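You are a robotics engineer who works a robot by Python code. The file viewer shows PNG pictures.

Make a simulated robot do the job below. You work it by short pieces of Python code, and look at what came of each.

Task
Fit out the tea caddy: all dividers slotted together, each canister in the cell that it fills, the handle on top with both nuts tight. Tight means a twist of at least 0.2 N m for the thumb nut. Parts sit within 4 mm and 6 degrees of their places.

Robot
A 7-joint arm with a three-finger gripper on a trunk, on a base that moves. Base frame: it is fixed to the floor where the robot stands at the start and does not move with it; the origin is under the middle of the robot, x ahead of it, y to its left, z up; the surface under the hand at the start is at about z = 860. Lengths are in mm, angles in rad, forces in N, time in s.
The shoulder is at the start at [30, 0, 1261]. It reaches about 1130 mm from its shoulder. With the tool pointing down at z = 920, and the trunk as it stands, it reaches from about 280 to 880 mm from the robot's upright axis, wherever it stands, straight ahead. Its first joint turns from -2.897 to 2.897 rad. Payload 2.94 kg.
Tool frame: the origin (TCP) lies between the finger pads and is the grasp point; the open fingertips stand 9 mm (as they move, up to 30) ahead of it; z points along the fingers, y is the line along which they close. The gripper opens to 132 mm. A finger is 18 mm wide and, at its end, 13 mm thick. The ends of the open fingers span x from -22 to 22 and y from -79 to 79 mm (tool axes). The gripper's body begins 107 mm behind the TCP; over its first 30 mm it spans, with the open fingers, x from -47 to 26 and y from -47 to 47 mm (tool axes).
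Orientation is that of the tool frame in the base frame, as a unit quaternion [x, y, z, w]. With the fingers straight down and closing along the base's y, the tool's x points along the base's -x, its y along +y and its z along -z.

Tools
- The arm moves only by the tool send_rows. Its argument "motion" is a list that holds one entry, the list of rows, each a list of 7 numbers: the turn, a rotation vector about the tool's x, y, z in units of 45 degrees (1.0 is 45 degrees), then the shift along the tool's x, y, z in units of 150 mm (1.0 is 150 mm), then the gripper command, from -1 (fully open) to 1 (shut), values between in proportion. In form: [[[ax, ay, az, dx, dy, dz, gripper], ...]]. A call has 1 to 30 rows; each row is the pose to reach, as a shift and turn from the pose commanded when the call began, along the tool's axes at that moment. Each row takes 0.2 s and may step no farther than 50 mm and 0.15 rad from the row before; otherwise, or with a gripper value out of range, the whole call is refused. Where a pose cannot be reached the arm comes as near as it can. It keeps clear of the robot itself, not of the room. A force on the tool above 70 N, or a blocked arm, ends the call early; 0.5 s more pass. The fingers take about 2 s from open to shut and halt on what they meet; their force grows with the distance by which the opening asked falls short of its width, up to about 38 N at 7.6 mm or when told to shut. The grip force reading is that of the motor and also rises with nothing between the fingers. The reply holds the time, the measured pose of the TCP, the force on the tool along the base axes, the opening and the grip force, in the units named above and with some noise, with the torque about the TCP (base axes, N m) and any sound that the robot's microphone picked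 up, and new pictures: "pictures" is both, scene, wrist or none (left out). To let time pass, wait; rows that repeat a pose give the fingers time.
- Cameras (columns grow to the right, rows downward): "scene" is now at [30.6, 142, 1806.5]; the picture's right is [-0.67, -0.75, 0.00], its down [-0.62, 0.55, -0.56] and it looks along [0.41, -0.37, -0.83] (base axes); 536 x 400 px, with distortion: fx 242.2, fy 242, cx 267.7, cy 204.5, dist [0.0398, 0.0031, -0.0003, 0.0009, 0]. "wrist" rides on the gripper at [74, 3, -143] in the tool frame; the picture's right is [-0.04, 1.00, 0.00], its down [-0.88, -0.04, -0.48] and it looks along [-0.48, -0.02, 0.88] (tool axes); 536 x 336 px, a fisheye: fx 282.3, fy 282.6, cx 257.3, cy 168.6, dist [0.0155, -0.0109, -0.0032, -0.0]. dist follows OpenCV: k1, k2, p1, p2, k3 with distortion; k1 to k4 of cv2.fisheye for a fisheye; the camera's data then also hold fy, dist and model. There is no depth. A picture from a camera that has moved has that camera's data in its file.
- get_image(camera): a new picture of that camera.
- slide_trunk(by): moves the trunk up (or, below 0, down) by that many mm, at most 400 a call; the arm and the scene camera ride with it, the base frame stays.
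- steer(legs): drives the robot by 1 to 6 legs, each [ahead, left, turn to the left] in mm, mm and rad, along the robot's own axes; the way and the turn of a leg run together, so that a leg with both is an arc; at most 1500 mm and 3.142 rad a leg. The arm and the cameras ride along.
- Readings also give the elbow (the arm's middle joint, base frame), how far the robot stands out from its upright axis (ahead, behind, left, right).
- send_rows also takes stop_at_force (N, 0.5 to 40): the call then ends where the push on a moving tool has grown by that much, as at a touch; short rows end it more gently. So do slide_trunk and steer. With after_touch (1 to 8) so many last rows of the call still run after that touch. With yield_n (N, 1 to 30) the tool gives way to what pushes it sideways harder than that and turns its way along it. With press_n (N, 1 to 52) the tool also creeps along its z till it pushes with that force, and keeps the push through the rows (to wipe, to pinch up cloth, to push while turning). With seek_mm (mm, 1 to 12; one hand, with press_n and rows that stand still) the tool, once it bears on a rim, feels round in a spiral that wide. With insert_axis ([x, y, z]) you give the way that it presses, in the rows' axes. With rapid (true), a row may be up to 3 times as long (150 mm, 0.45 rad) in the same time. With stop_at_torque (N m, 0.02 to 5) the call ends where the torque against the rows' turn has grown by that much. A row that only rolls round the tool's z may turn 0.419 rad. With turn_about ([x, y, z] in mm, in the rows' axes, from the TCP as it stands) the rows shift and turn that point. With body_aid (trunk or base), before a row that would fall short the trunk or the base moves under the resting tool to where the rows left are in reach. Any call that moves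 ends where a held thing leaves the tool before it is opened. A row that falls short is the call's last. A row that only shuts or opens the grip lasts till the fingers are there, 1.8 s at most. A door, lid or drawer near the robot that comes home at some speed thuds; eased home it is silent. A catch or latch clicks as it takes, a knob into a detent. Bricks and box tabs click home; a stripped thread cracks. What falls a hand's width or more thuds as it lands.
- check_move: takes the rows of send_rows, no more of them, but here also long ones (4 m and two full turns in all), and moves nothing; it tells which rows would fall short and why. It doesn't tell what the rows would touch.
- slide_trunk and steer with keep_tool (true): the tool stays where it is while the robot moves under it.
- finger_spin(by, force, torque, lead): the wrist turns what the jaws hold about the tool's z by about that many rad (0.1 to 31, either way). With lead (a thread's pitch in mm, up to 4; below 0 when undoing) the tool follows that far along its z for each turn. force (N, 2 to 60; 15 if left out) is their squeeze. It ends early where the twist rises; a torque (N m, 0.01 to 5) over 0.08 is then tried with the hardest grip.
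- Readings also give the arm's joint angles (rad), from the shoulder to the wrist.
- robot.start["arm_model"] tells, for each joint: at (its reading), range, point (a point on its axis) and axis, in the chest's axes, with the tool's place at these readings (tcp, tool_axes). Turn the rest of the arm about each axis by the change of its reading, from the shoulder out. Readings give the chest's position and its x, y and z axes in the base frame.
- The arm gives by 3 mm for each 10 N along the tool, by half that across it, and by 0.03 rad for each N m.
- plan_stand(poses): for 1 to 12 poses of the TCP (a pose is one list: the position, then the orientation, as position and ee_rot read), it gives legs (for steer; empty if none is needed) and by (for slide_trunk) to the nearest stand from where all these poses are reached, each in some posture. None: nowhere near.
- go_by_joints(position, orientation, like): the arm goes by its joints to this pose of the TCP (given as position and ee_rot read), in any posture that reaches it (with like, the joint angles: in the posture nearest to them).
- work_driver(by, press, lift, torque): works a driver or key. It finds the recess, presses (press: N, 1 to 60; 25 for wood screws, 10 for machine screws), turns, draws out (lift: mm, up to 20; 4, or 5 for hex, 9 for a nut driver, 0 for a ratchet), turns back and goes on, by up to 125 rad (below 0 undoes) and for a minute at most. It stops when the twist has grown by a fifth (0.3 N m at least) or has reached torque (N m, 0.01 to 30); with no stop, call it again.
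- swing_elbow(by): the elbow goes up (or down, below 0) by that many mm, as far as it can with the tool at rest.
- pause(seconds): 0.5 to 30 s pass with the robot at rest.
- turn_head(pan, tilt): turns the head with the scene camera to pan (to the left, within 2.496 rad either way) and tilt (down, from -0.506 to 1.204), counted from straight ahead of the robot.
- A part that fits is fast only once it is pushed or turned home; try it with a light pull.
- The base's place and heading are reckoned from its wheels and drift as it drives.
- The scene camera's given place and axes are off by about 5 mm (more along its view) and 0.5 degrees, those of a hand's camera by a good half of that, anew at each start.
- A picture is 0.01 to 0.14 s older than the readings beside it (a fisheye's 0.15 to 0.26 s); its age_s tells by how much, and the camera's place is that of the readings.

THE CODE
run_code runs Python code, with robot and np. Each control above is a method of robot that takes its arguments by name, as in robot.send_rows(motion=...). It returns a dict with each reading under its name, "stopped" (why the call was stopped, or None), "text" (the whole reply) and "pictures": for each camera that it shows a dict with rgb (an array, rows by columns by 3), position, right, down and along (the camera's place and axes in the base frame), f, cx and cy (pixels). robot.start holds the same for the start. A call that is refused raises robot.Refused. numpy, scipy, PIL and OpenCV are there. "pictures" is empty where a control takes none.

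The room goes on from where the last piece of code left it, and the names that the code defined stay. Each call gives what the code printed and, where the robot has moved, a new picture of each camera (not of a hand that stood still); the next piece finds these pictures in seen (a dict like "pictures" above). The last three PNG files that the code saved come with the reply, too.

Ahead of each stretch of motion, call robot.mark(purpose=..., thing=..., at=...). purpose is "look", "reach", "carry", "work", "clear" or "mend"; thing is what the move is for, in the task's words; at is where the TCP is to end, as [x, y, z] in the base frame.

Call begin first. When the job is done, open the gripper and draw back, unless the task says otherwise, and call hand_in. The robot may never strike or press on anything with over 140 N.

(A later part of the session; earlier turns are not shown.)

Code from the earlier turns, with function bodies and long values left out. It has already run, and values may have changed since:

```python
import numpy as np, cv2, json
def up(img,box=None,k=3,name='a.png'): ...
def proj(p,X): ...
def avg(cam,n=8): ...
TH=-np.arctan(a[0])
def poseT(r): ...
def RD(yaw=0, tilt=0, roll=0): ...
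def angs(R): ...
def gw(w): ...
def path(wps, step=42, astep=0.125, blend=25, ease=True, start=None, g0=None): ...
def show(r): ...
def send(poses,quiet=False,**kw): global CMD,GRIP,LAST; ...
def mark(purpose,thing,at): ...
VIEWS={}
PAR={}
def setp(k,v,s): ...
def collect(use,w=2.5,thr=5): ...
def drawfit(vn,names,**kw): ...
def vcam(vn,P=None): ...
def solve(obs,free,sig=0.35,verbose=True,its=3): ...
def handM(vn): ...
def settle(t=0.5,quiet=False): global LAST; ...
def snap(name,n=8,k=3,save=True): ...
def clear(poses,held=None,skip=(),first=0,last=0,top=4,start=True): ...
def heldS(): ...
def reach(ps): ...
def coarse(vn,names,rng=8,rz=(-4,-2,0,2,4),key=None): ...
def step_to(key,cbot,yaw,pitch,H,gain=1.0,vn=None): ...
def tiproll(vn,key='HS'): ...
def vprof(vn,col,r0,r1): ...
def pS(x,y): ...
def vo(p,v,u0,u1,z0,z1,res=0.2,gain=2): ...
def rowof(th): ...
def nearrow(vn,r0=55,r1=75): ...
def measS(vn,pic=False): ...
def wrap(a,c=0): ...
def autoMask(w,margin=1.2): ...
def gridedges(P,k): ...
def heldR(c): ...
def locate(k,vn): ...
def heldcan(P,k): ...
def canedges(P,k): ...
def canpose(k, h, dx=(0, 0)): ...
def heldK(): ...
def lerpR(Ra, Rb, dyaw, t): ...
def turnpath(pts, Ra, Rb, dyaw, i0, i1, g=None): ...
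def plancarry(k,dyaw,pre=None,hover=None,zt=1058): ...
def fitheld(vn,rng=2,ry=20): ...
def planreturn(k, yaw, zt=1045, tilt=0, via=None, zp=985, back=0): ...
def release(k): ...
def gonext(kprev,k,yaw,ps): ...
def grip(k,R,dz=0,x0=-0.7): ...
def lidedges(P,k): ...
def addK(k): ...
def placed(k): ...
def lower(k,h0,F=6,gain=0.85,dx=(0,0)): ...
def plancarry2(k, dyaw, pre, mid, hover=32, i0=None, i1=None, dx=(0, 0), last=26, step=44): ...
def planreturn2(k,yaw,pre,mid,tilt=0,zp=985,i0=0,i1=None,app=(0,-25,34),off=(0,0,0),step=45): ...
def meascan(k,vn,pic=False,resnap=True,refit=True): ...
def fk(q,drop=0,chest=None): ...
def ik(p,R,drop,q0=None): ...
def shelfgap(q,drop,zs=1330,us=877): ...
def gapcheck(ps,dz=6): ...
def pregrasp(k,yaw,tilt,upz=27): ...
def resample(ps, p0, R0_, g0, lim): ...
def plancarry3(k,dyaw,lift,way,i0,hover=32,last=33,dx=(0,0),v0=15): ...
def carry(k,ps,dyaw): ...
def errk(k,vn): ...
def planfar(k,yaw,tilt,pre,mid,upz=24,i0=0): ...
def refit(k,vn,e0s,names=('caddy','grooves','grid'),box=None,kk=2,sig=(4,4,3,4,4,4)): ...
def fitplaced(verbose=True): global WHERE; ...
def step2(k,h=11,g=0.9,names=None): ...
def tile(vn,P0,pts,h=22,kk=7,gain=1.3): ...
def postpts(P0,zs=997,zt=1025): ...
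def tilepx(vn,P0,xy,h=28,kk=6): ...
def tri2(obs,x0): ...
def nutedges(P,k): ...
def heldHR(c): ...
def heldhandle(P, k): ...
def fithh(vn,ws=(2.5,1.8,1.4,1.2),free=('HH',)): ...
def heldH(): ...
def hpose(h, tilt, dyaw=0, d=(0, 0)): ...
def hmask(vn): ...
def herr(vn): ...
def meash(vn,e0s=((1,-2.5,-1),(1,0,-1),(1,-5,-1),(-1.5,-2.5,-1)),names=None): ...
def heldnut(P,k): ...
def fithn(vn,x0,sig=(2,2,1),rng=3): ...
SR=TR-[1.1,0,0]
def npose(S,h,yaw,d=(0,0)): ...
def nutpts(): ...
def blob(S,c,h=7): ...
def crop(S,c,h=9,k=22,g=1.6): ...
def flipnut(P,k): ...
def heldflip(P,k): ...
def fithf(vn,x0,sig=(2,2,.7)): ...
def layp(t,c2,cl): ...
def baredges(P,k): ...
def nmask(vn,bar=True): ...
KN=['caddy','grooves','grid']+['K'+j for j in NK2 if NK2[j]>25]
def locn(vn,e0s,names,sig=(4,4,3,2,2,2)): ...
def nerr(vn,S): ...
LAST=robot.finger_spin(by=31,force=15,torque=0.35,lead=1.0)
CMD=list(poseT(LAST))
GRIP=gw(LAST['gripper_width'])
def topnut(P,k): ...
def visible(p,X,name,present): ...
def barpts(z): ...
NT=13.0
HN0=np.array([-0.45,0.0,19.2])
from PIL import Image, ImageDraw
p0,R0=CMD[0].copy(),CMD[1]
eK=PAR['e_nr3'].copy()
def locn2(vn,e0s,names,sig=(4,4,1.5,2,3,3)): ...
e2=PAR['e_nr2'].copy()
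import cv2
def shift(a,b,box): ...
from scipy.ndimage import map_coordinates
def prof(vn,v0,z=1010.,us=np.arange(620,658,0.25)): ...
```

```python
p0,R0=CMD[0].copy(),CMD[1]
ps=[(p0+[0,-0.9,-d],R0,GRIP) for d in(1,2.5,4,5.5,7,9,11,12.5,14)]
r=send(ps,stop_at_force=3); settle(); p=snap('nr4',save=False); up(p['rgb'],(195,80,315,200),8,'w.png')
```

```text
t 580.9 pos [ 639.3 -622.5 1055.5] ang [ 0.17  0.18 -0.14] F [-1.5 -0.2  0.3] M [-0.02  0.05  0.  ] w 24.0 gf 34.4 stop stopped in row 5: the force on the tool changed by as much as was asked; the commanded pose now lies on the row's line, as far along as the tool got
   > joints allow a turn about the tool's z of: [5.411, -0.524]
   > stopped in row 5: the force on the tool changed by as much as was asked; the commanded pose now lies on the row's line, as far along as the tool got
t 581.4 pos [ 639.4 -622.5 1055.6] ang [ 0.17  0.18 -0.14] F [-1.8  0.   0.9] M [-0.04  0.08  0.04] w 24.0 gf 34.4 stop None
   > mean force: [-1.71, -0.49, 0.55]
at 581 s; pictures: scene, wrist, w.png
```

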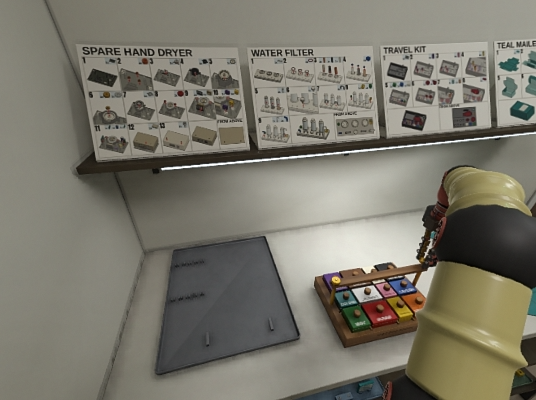

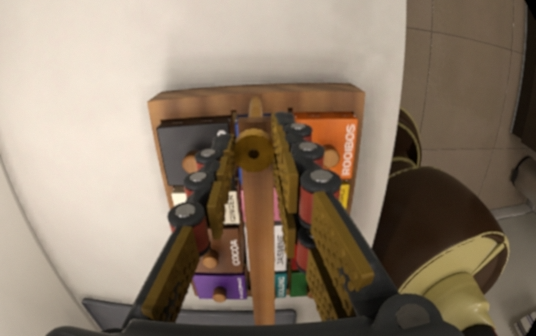

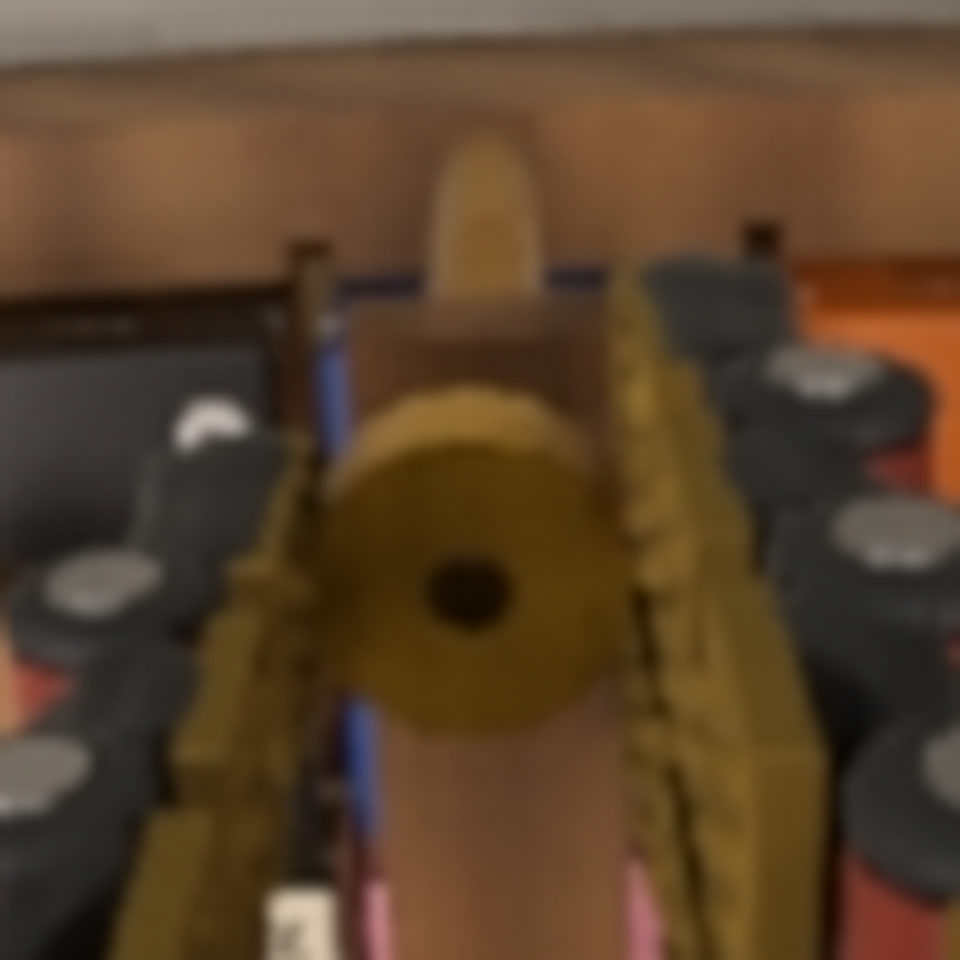

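```python
print(CMD[0],TH)
p0,R0=CMD[0].copy(),CMD[1]
z0=poseT(LAST)[0][2]
ps=[(p0+[-0.8,-0.2,-d],R0,GRIP) for d in(0.3,1.5,3,4.5,6,7.5,9,10.5)]
r=send(ps,stop_at_force=4); settle(); p=snap('nr5',save=False); up(p['rgb'],(195,80,315,200),8,'w.png')
```

```text
[ 639.29268046 -622.54041532 1055.5       ] -0.21561290574199468
t 583.5 pos [ 638.  -623.6 1046.8] ang [ 0.   -0.02  0.16] F [-2.1  2.   0.4] M [0.03 0.02 0.03] w 24.0 gf 34.7 stop stopped in row 8: the force on the tool changed by as much as was asked; the commanded pose now lies on the row's line, as far along as the tool got
   > joints allow a turn about the tool's z of: [5.411, -0.524]
   > stopped in row 8: the force on the tool changed by as much as was asked; the commanded pose now lies on the row's line, as far along as the tool got
t 584.0 pos [ 638.  -623.6 1046.8] ang [ 0.   -0.02  0.16] F [-2.1  2.2 -0.1] M [ 0.05  0.01 -0.03] w 24.0 gf 34.6 stop None
   > mean force: [-1.17, 2.21, 0.33]
at 584 s; pictures: scene, wrist, w.png
```

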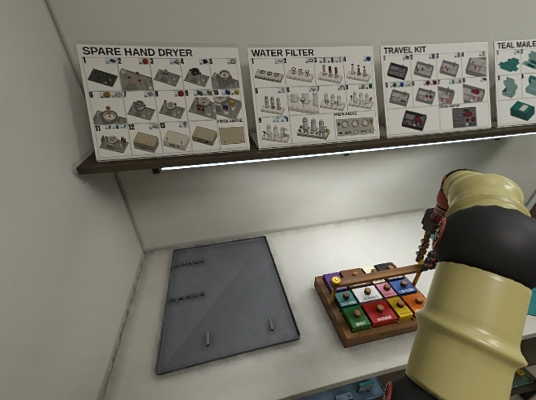

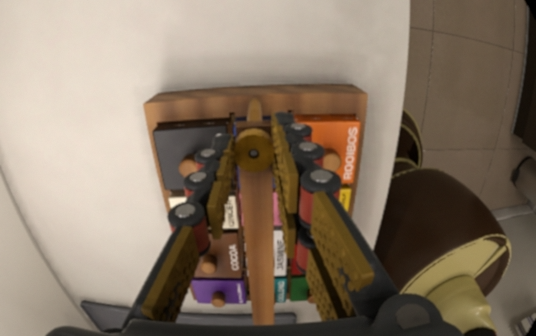

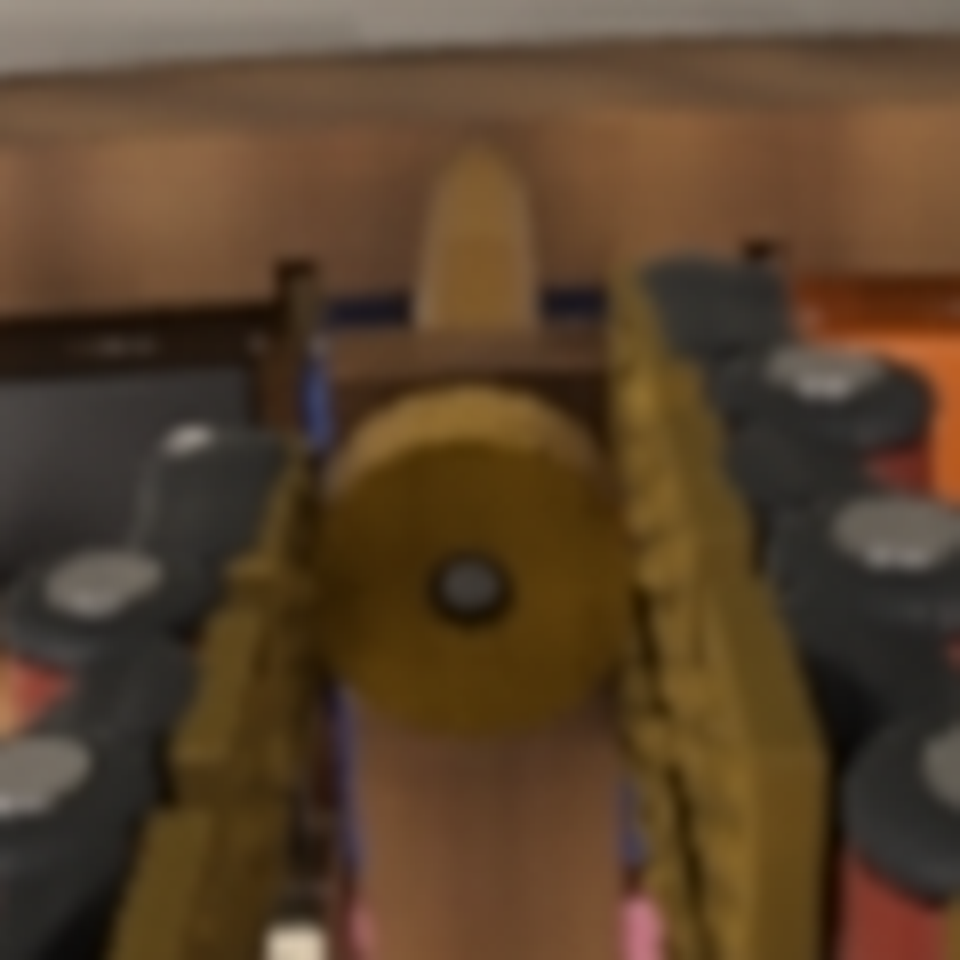

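```python
mark('work','thumb nut',[SR[0],SR[1],1042])
LAST=robot.finger_spin(by=31,force=15,torque=0.35,lead=1.0)
print(LAST['text']); CMD=list(poseT(LAST)); GRIP=gw(LAST['gripper_width']); show(LAST)
p=snap('nr6',save=False); up(p['rgb'],(195,80,315,200),8,'w.png')
```

```text
clock: 643.2
position: [490.7, -745.0, 1044.1]
ee_rot: [0.959, -0.285, 0.001, 0.006]
ft_force: [-0.3, -0.2, 0.5]
mean force: [-0.54, 0.89, -0.01]
ft_torque: [0.02, 0.0, -0.01]
gripper_width: 37.2
grasp_force: 0.0
joint angles: [1.033, 0.34, 0.316, 1.222, -0.007, 1.248, 2.691]
elbow: [278.8, -392.6, 1400.5]
trunk travel left (down, up): [-103.0, 437.0]
robot x, y, heading: [123.1, -181.7, 0.006]
stands out: [450.0, 302.0, 270.0, 630.0]
chest position: [125.5, -184.3, 1038.8]
chest axes: [[1.0, 0.0045, -0.003], [-0.0045, 1.0, 0.0032], [0.003, -0.0032, 1.0]]
head pan, tilt: [-0.452, 0.55]
fingers rolled: 20.769
strokes: 7
t 643.2 pos [ 638.7 -622.8 1044.1] ang [69.07 -0.8  -0.16] F [-0.3 -0.3  0.5] M [ 0.02  0.   -0.01] w 37.2 gf 0.0 stop None
   > mean force: [-0.54, 0.89, -0.01]
   > fingers rolled: 20.769
   > strokes: 7
at 643 s; pictures: scene, wrist, w.png
```

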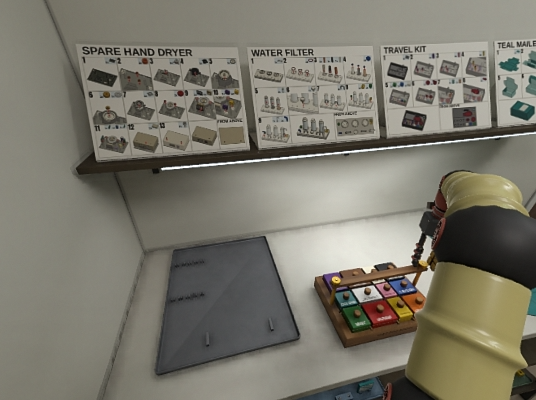

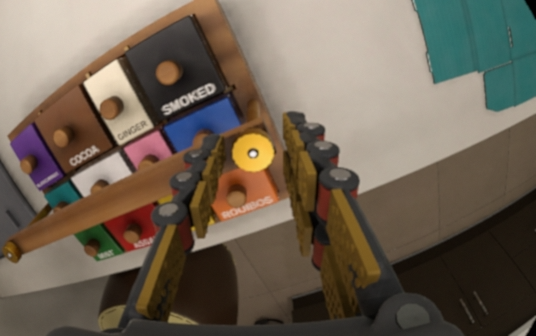

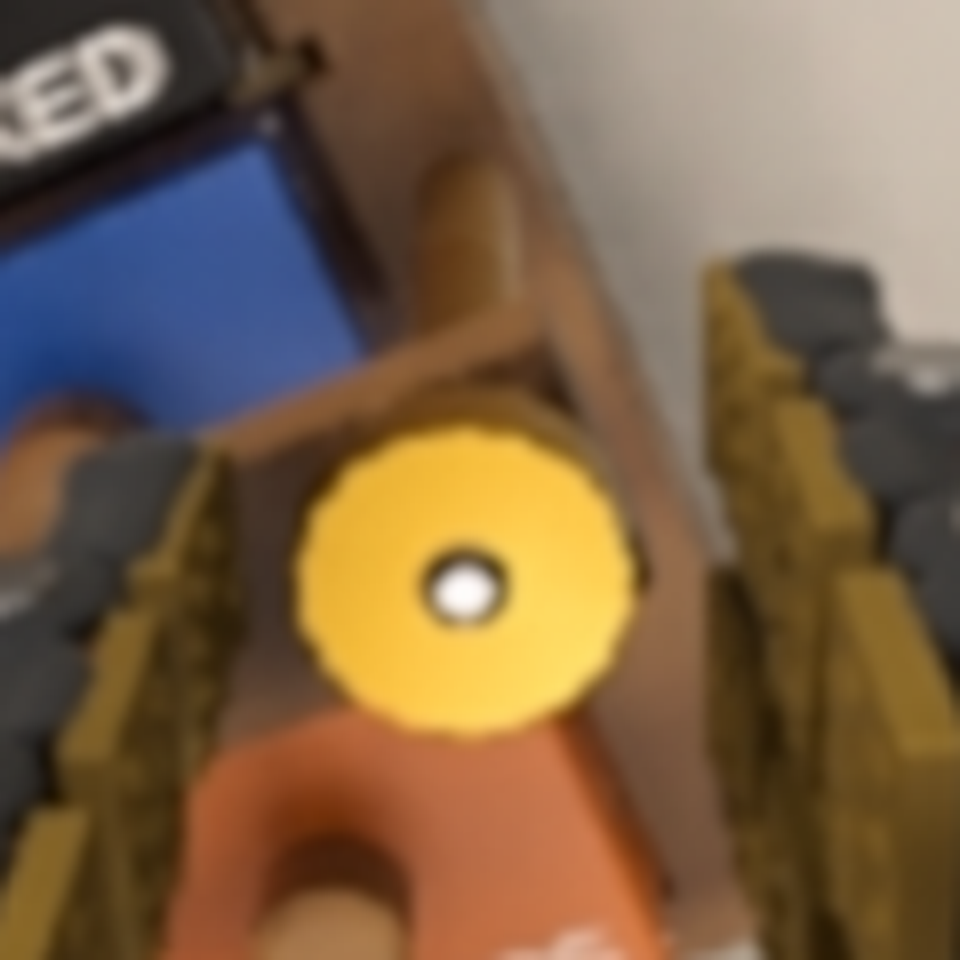

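```python
mark('work','thumb nut',[SR[0],SR[1],1042.5])
LAST=robot.finger_spin(by=15,force=15,torque=0.35,lead=1.0)
print(LAST['text']); CMD=list(poseT(LAST)); GRIP=gw(LAST['gripper_width']); show(LAST)
p=snap('nr7',save=False); up(p['rgb'],(195,80,315,200),8,'w.png')
```

```text
clock: 685.5
position: [492.6, -744.8, 1043.5]
ee_rot: [0.962, 0.273, -0.004, 0.001]
ft_force: [0.0, 0.1, -0.6]
mean force: [-0.43, 0.09, -0.08]
ft_torque: [0.01, 0.03, 0.0]
gripper_width: 36.7
grasp_force: 0.0
joint angles: [1.03, 0.349, 0.312, 1.213, -0.007, 1.265, 1.566]
elbow: [279.2, -393.2, 1400.9]
trunk travel left (down, up): [-103.0, 437.0]
robot x, y, heading: [123.1, -181.7, 0.006]
stands out: [458.0, 302.0, 270.0, 622.0]
chest position: [125.5, -184.3, 1038.8]
chest axes: [[1.0, 0.0045, -0.003], [-0.0045, 1.0, 0.0032], [0.003, -0.0032, 1.0]]
head pan, tilt: [-0.452, 0.55]
fingers rolled: 4.8
strokes: 5
stopped: it turns too hard, or the strokes slip, at about 0.31 N m
t 685.5 pos [ 640.5 -622.2 1043.5] ang [133.87  -0.17   0.62] F [-0.   0.1 -0.6] M [0.   0.03 0.  ] w 36.7 gf 0.0 stop it turns too hard, or the strokes slip, at about 0.31 N m
   > mean force: [-0.43, 0.09, -0.08]
   > fingers rolled: 4.8
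   > strokes: 5
   > stopped: it turns too hard, or the strokes slip, at about 0.31 N m
at 686 s; pictures: scene, wrist, w.png
```

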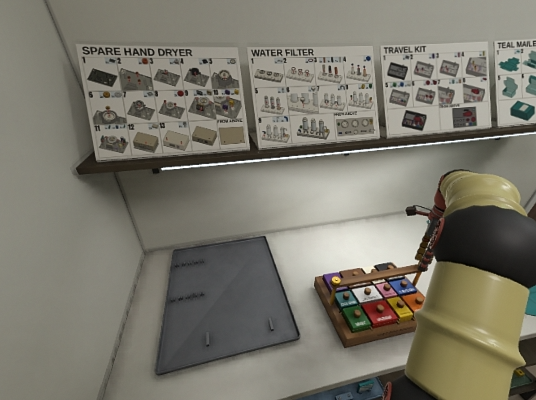

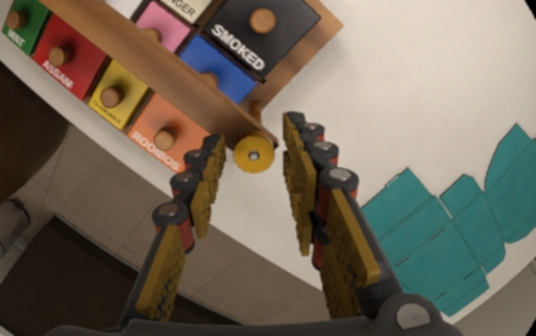

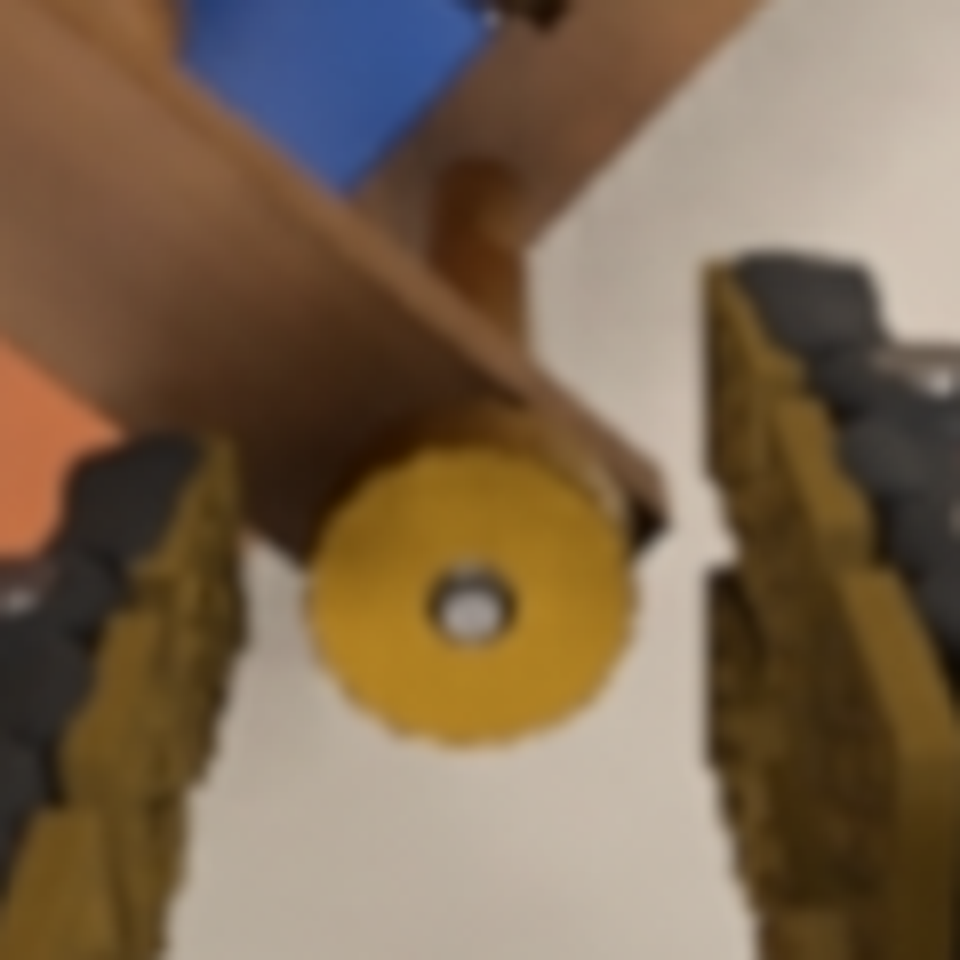

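```python
tiles=[]
for vn in['n1_r','n1_s','nr6','nr7']:
    a=np.clip(VIEWS[vn]['rgb']*1.15,0,255).astype(np.uint8)
    im=Image.fromarray(a).crop((220,115,290,185)).resize((490,490),Image.BICUBIC); d=ImageDraw.Draw(im); d.text((4,4),vn+' z %.1f'%VIEWS[vn]['tool'][0][2],fill='white'); tiles.append(im)
M=Image.new('RGB',(980,980))
for i,t in enumerate(tiles): M.paste(t,(490*(i%2),490*(i//2)))
M.save('b.png')
p0,R0=CMD[0].copy(),CMD[1]; print(p0,angs(R0),GRIP)
pe=np.array([575,-640,1165.]); 
yaw0=np.degrees(np.arctan2(-R0[1,0],-R0[0,0])); print('yaw',yaw0)
Re=RD(-30)
wps=[(p0+[0,0,30],R0,gw(50)),(p0+[-15,-3,80],R0,gw(80)),(pe,Re,gw(110))]
ps=path(wps,step=36,blend=22); clear(ps); reach(ps); gapcheck(ps)
for q in ps: print(q[0].round(0),round(q[2],2))
```

```text
[ 640.54118493 -622.16460074 1043.5       ] [ 0. -0.  0.] 0.44393939393939386
yaw -135.9600648625649
rows 8 closest: [((13.7, 0), ('hand', 'post R')), ((14.1, 0), ('hand', 'handle')), ((69.9, 0), ('hand', 'blue knob')), ((78.8, 0), ('hand', 'orange knob'))]
every row is in reach
shelf gap, q4, err: [(175, np.float64(1.09), np.float64(0.0)), (182, np.float64(1.05), np.float64(0.0)), (192, np.float64(1.03), np.float64(0.0)), (203, np.float64(1.02), np.float64(0.0)), (215, np.float64(1.02), np.float64(0.0)), (227, np.float64(1.02), np.float64(0.0)), (236, np.float64(1.01), np.float64(0.0)), (240, np.float64(1.01), np.float64(0.0))]
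[ 640. -622. 1063.] 0.32
[ 634. -624. 1096.] 0.03
[ 623. -626. 1123.] -0.23
[ 612. -629. 1135.] -0.34
[ 600. -633. 1144.] -0.44
[ 588. -636. 1154.] -0.55
[ 579. -639. 1162.] -0.63
[ 575. -640. 1165.] -0.67
at 686 s; pictures: scene, wrist, b.png
```

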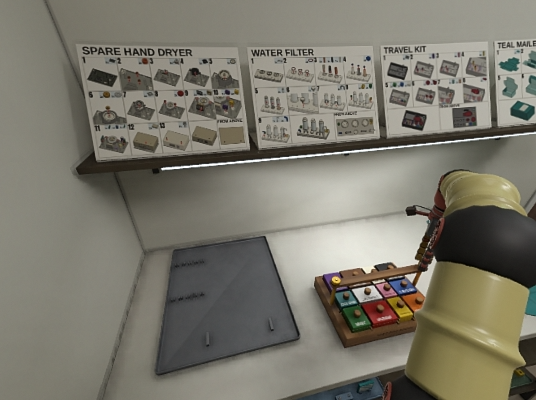

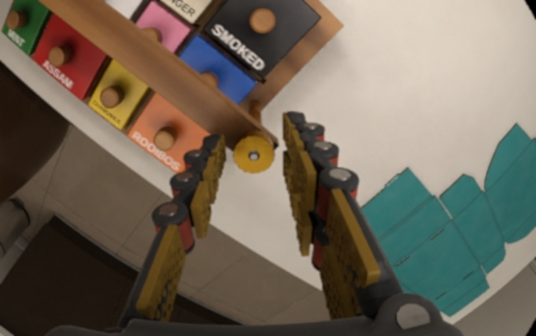

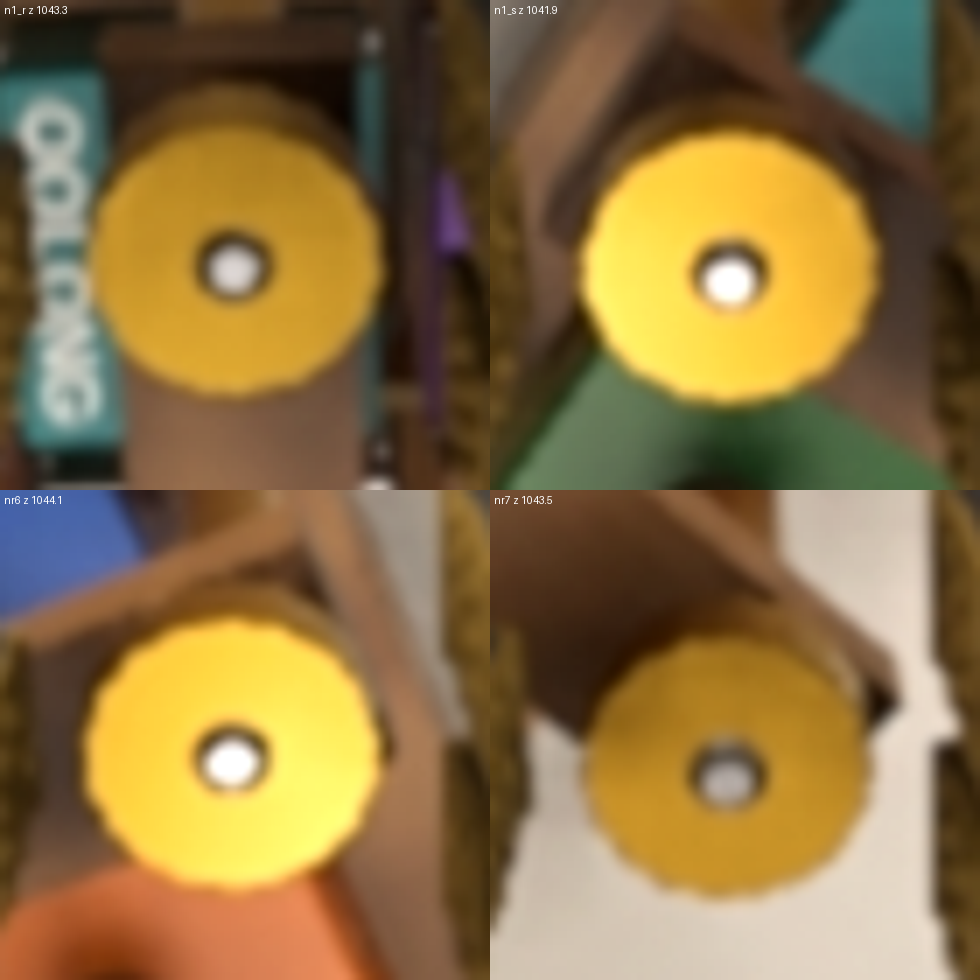

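```python
Rc=CMD[1].copy(); R0=np.diag([-1.,1,-1]); print(RD(0).round(2),angs(Rc))
p0=CMD[0].copy(); pe=np.array([560,-700,1175.])
wps=[(p0+[0,0,30],Rc,gw(50)),(p0+[-8,-8,80],Rc,gw(85)),(pe,Rc,-1.0)]
ps=path(wps,step=36,blend=22)
ok=clear(ps)>10 and reach(ps) and gapcheck(ps)>40
if ok:
    mark('clear','thumb nut',pe)
    r=send(ps); settle(); p=snap('fin')
    sc=avg('scene',10); up(sc['rgb'],(290,230,480,370),7,'b.png')
```

```text
[[-1.  0.  0.]
 [ 0.  1.  0.]
 [ 0.  0. -1.]] [-135.96006486    0.47224188   -0.01489756]
rows 7 closest: [((13.7, 0), ('hand', 'post R')), ((14.0, 0), ('hand', 'handle')), ((69.8, 0), ('hand', 'blue knob')), ((78.8, 0), ('hand', 'orange knob'))]
every row is in reach
shelf gap, q4, err: [(175, np.float64(1.09), np.float64(0.0)), (178, np.float64(1.04), np.float64(0.0)), (188, np.float64(0.99), np.float64(0.0)), (208, np.float64(0.96), np.float64(0.0)), (230, np.float64(0.92), np.float64(0.0)), (248, np.float64(0.88), np.float64(0.0)), (255, np.float64(0.86), np.float64(0.0))]
t 687.3 pos [ 559.  -699.8 1175.4] ang [-135.74   -0.      0.  ] F [ 0.2 -0.2  0.5] M [ 0.01 -0.01 -0.01] w 132.1 gf 0.1 stop None
   > joints allow a turn about the tool's z of: [1.571, -4.363]
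t 687.8 pos [ 558.9 -699.7 1175.2] ang [-135.74    0.11   -0.03] F [ 0.7 -0.7  0. ] M [ 0.   -0.01  0.01] w 132.1 gf 0.0 stop None
   > mean force: [-0.1, 0.03, 0.1]
at 688 s; pictures: scene, wrist, w.png, b.png
```

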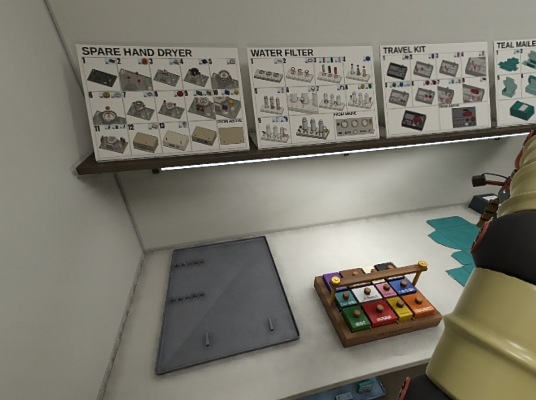

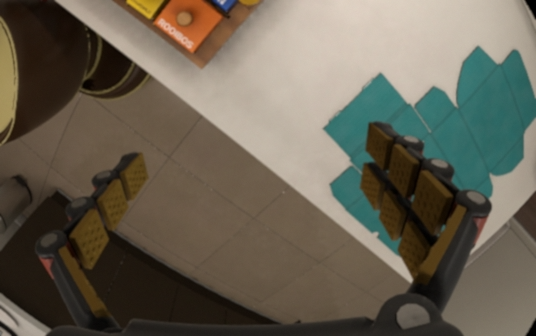

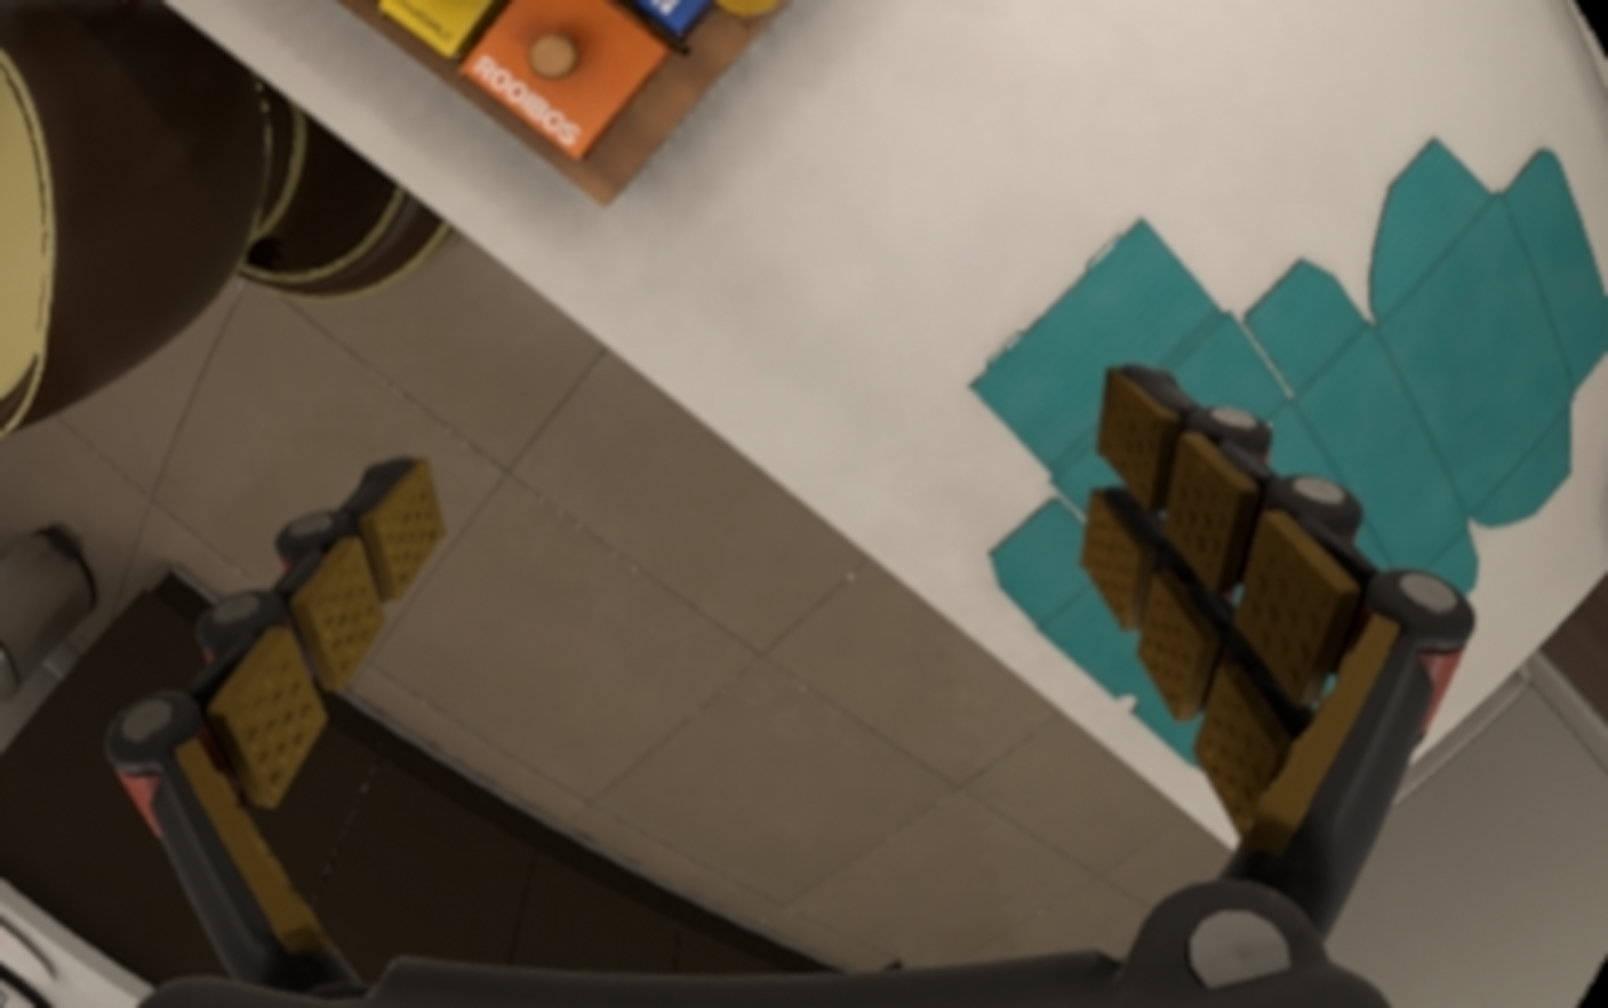

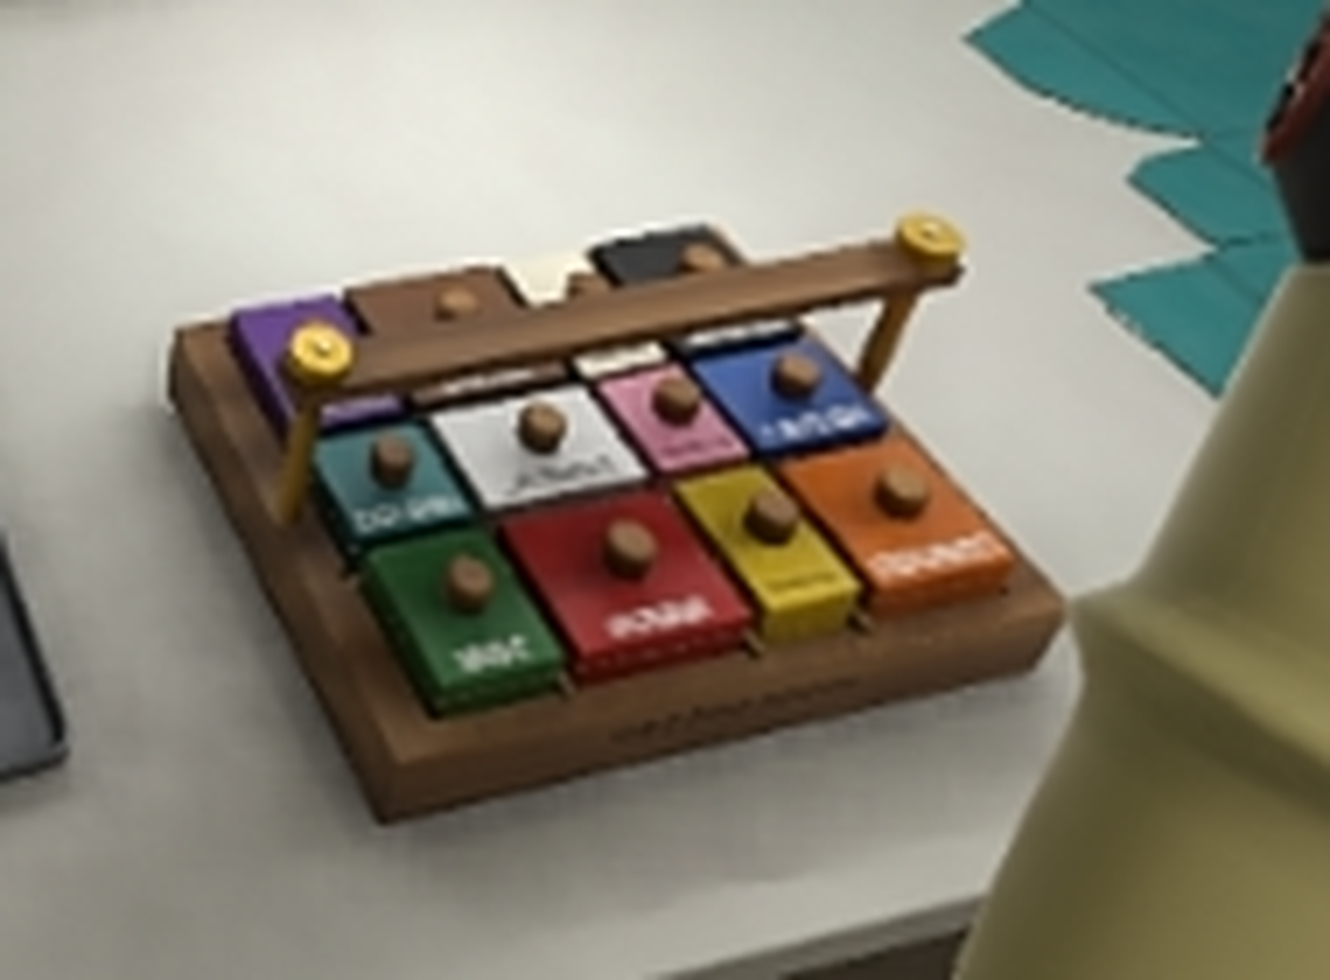

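Request:
hand_in()

```text
Handed in.
```

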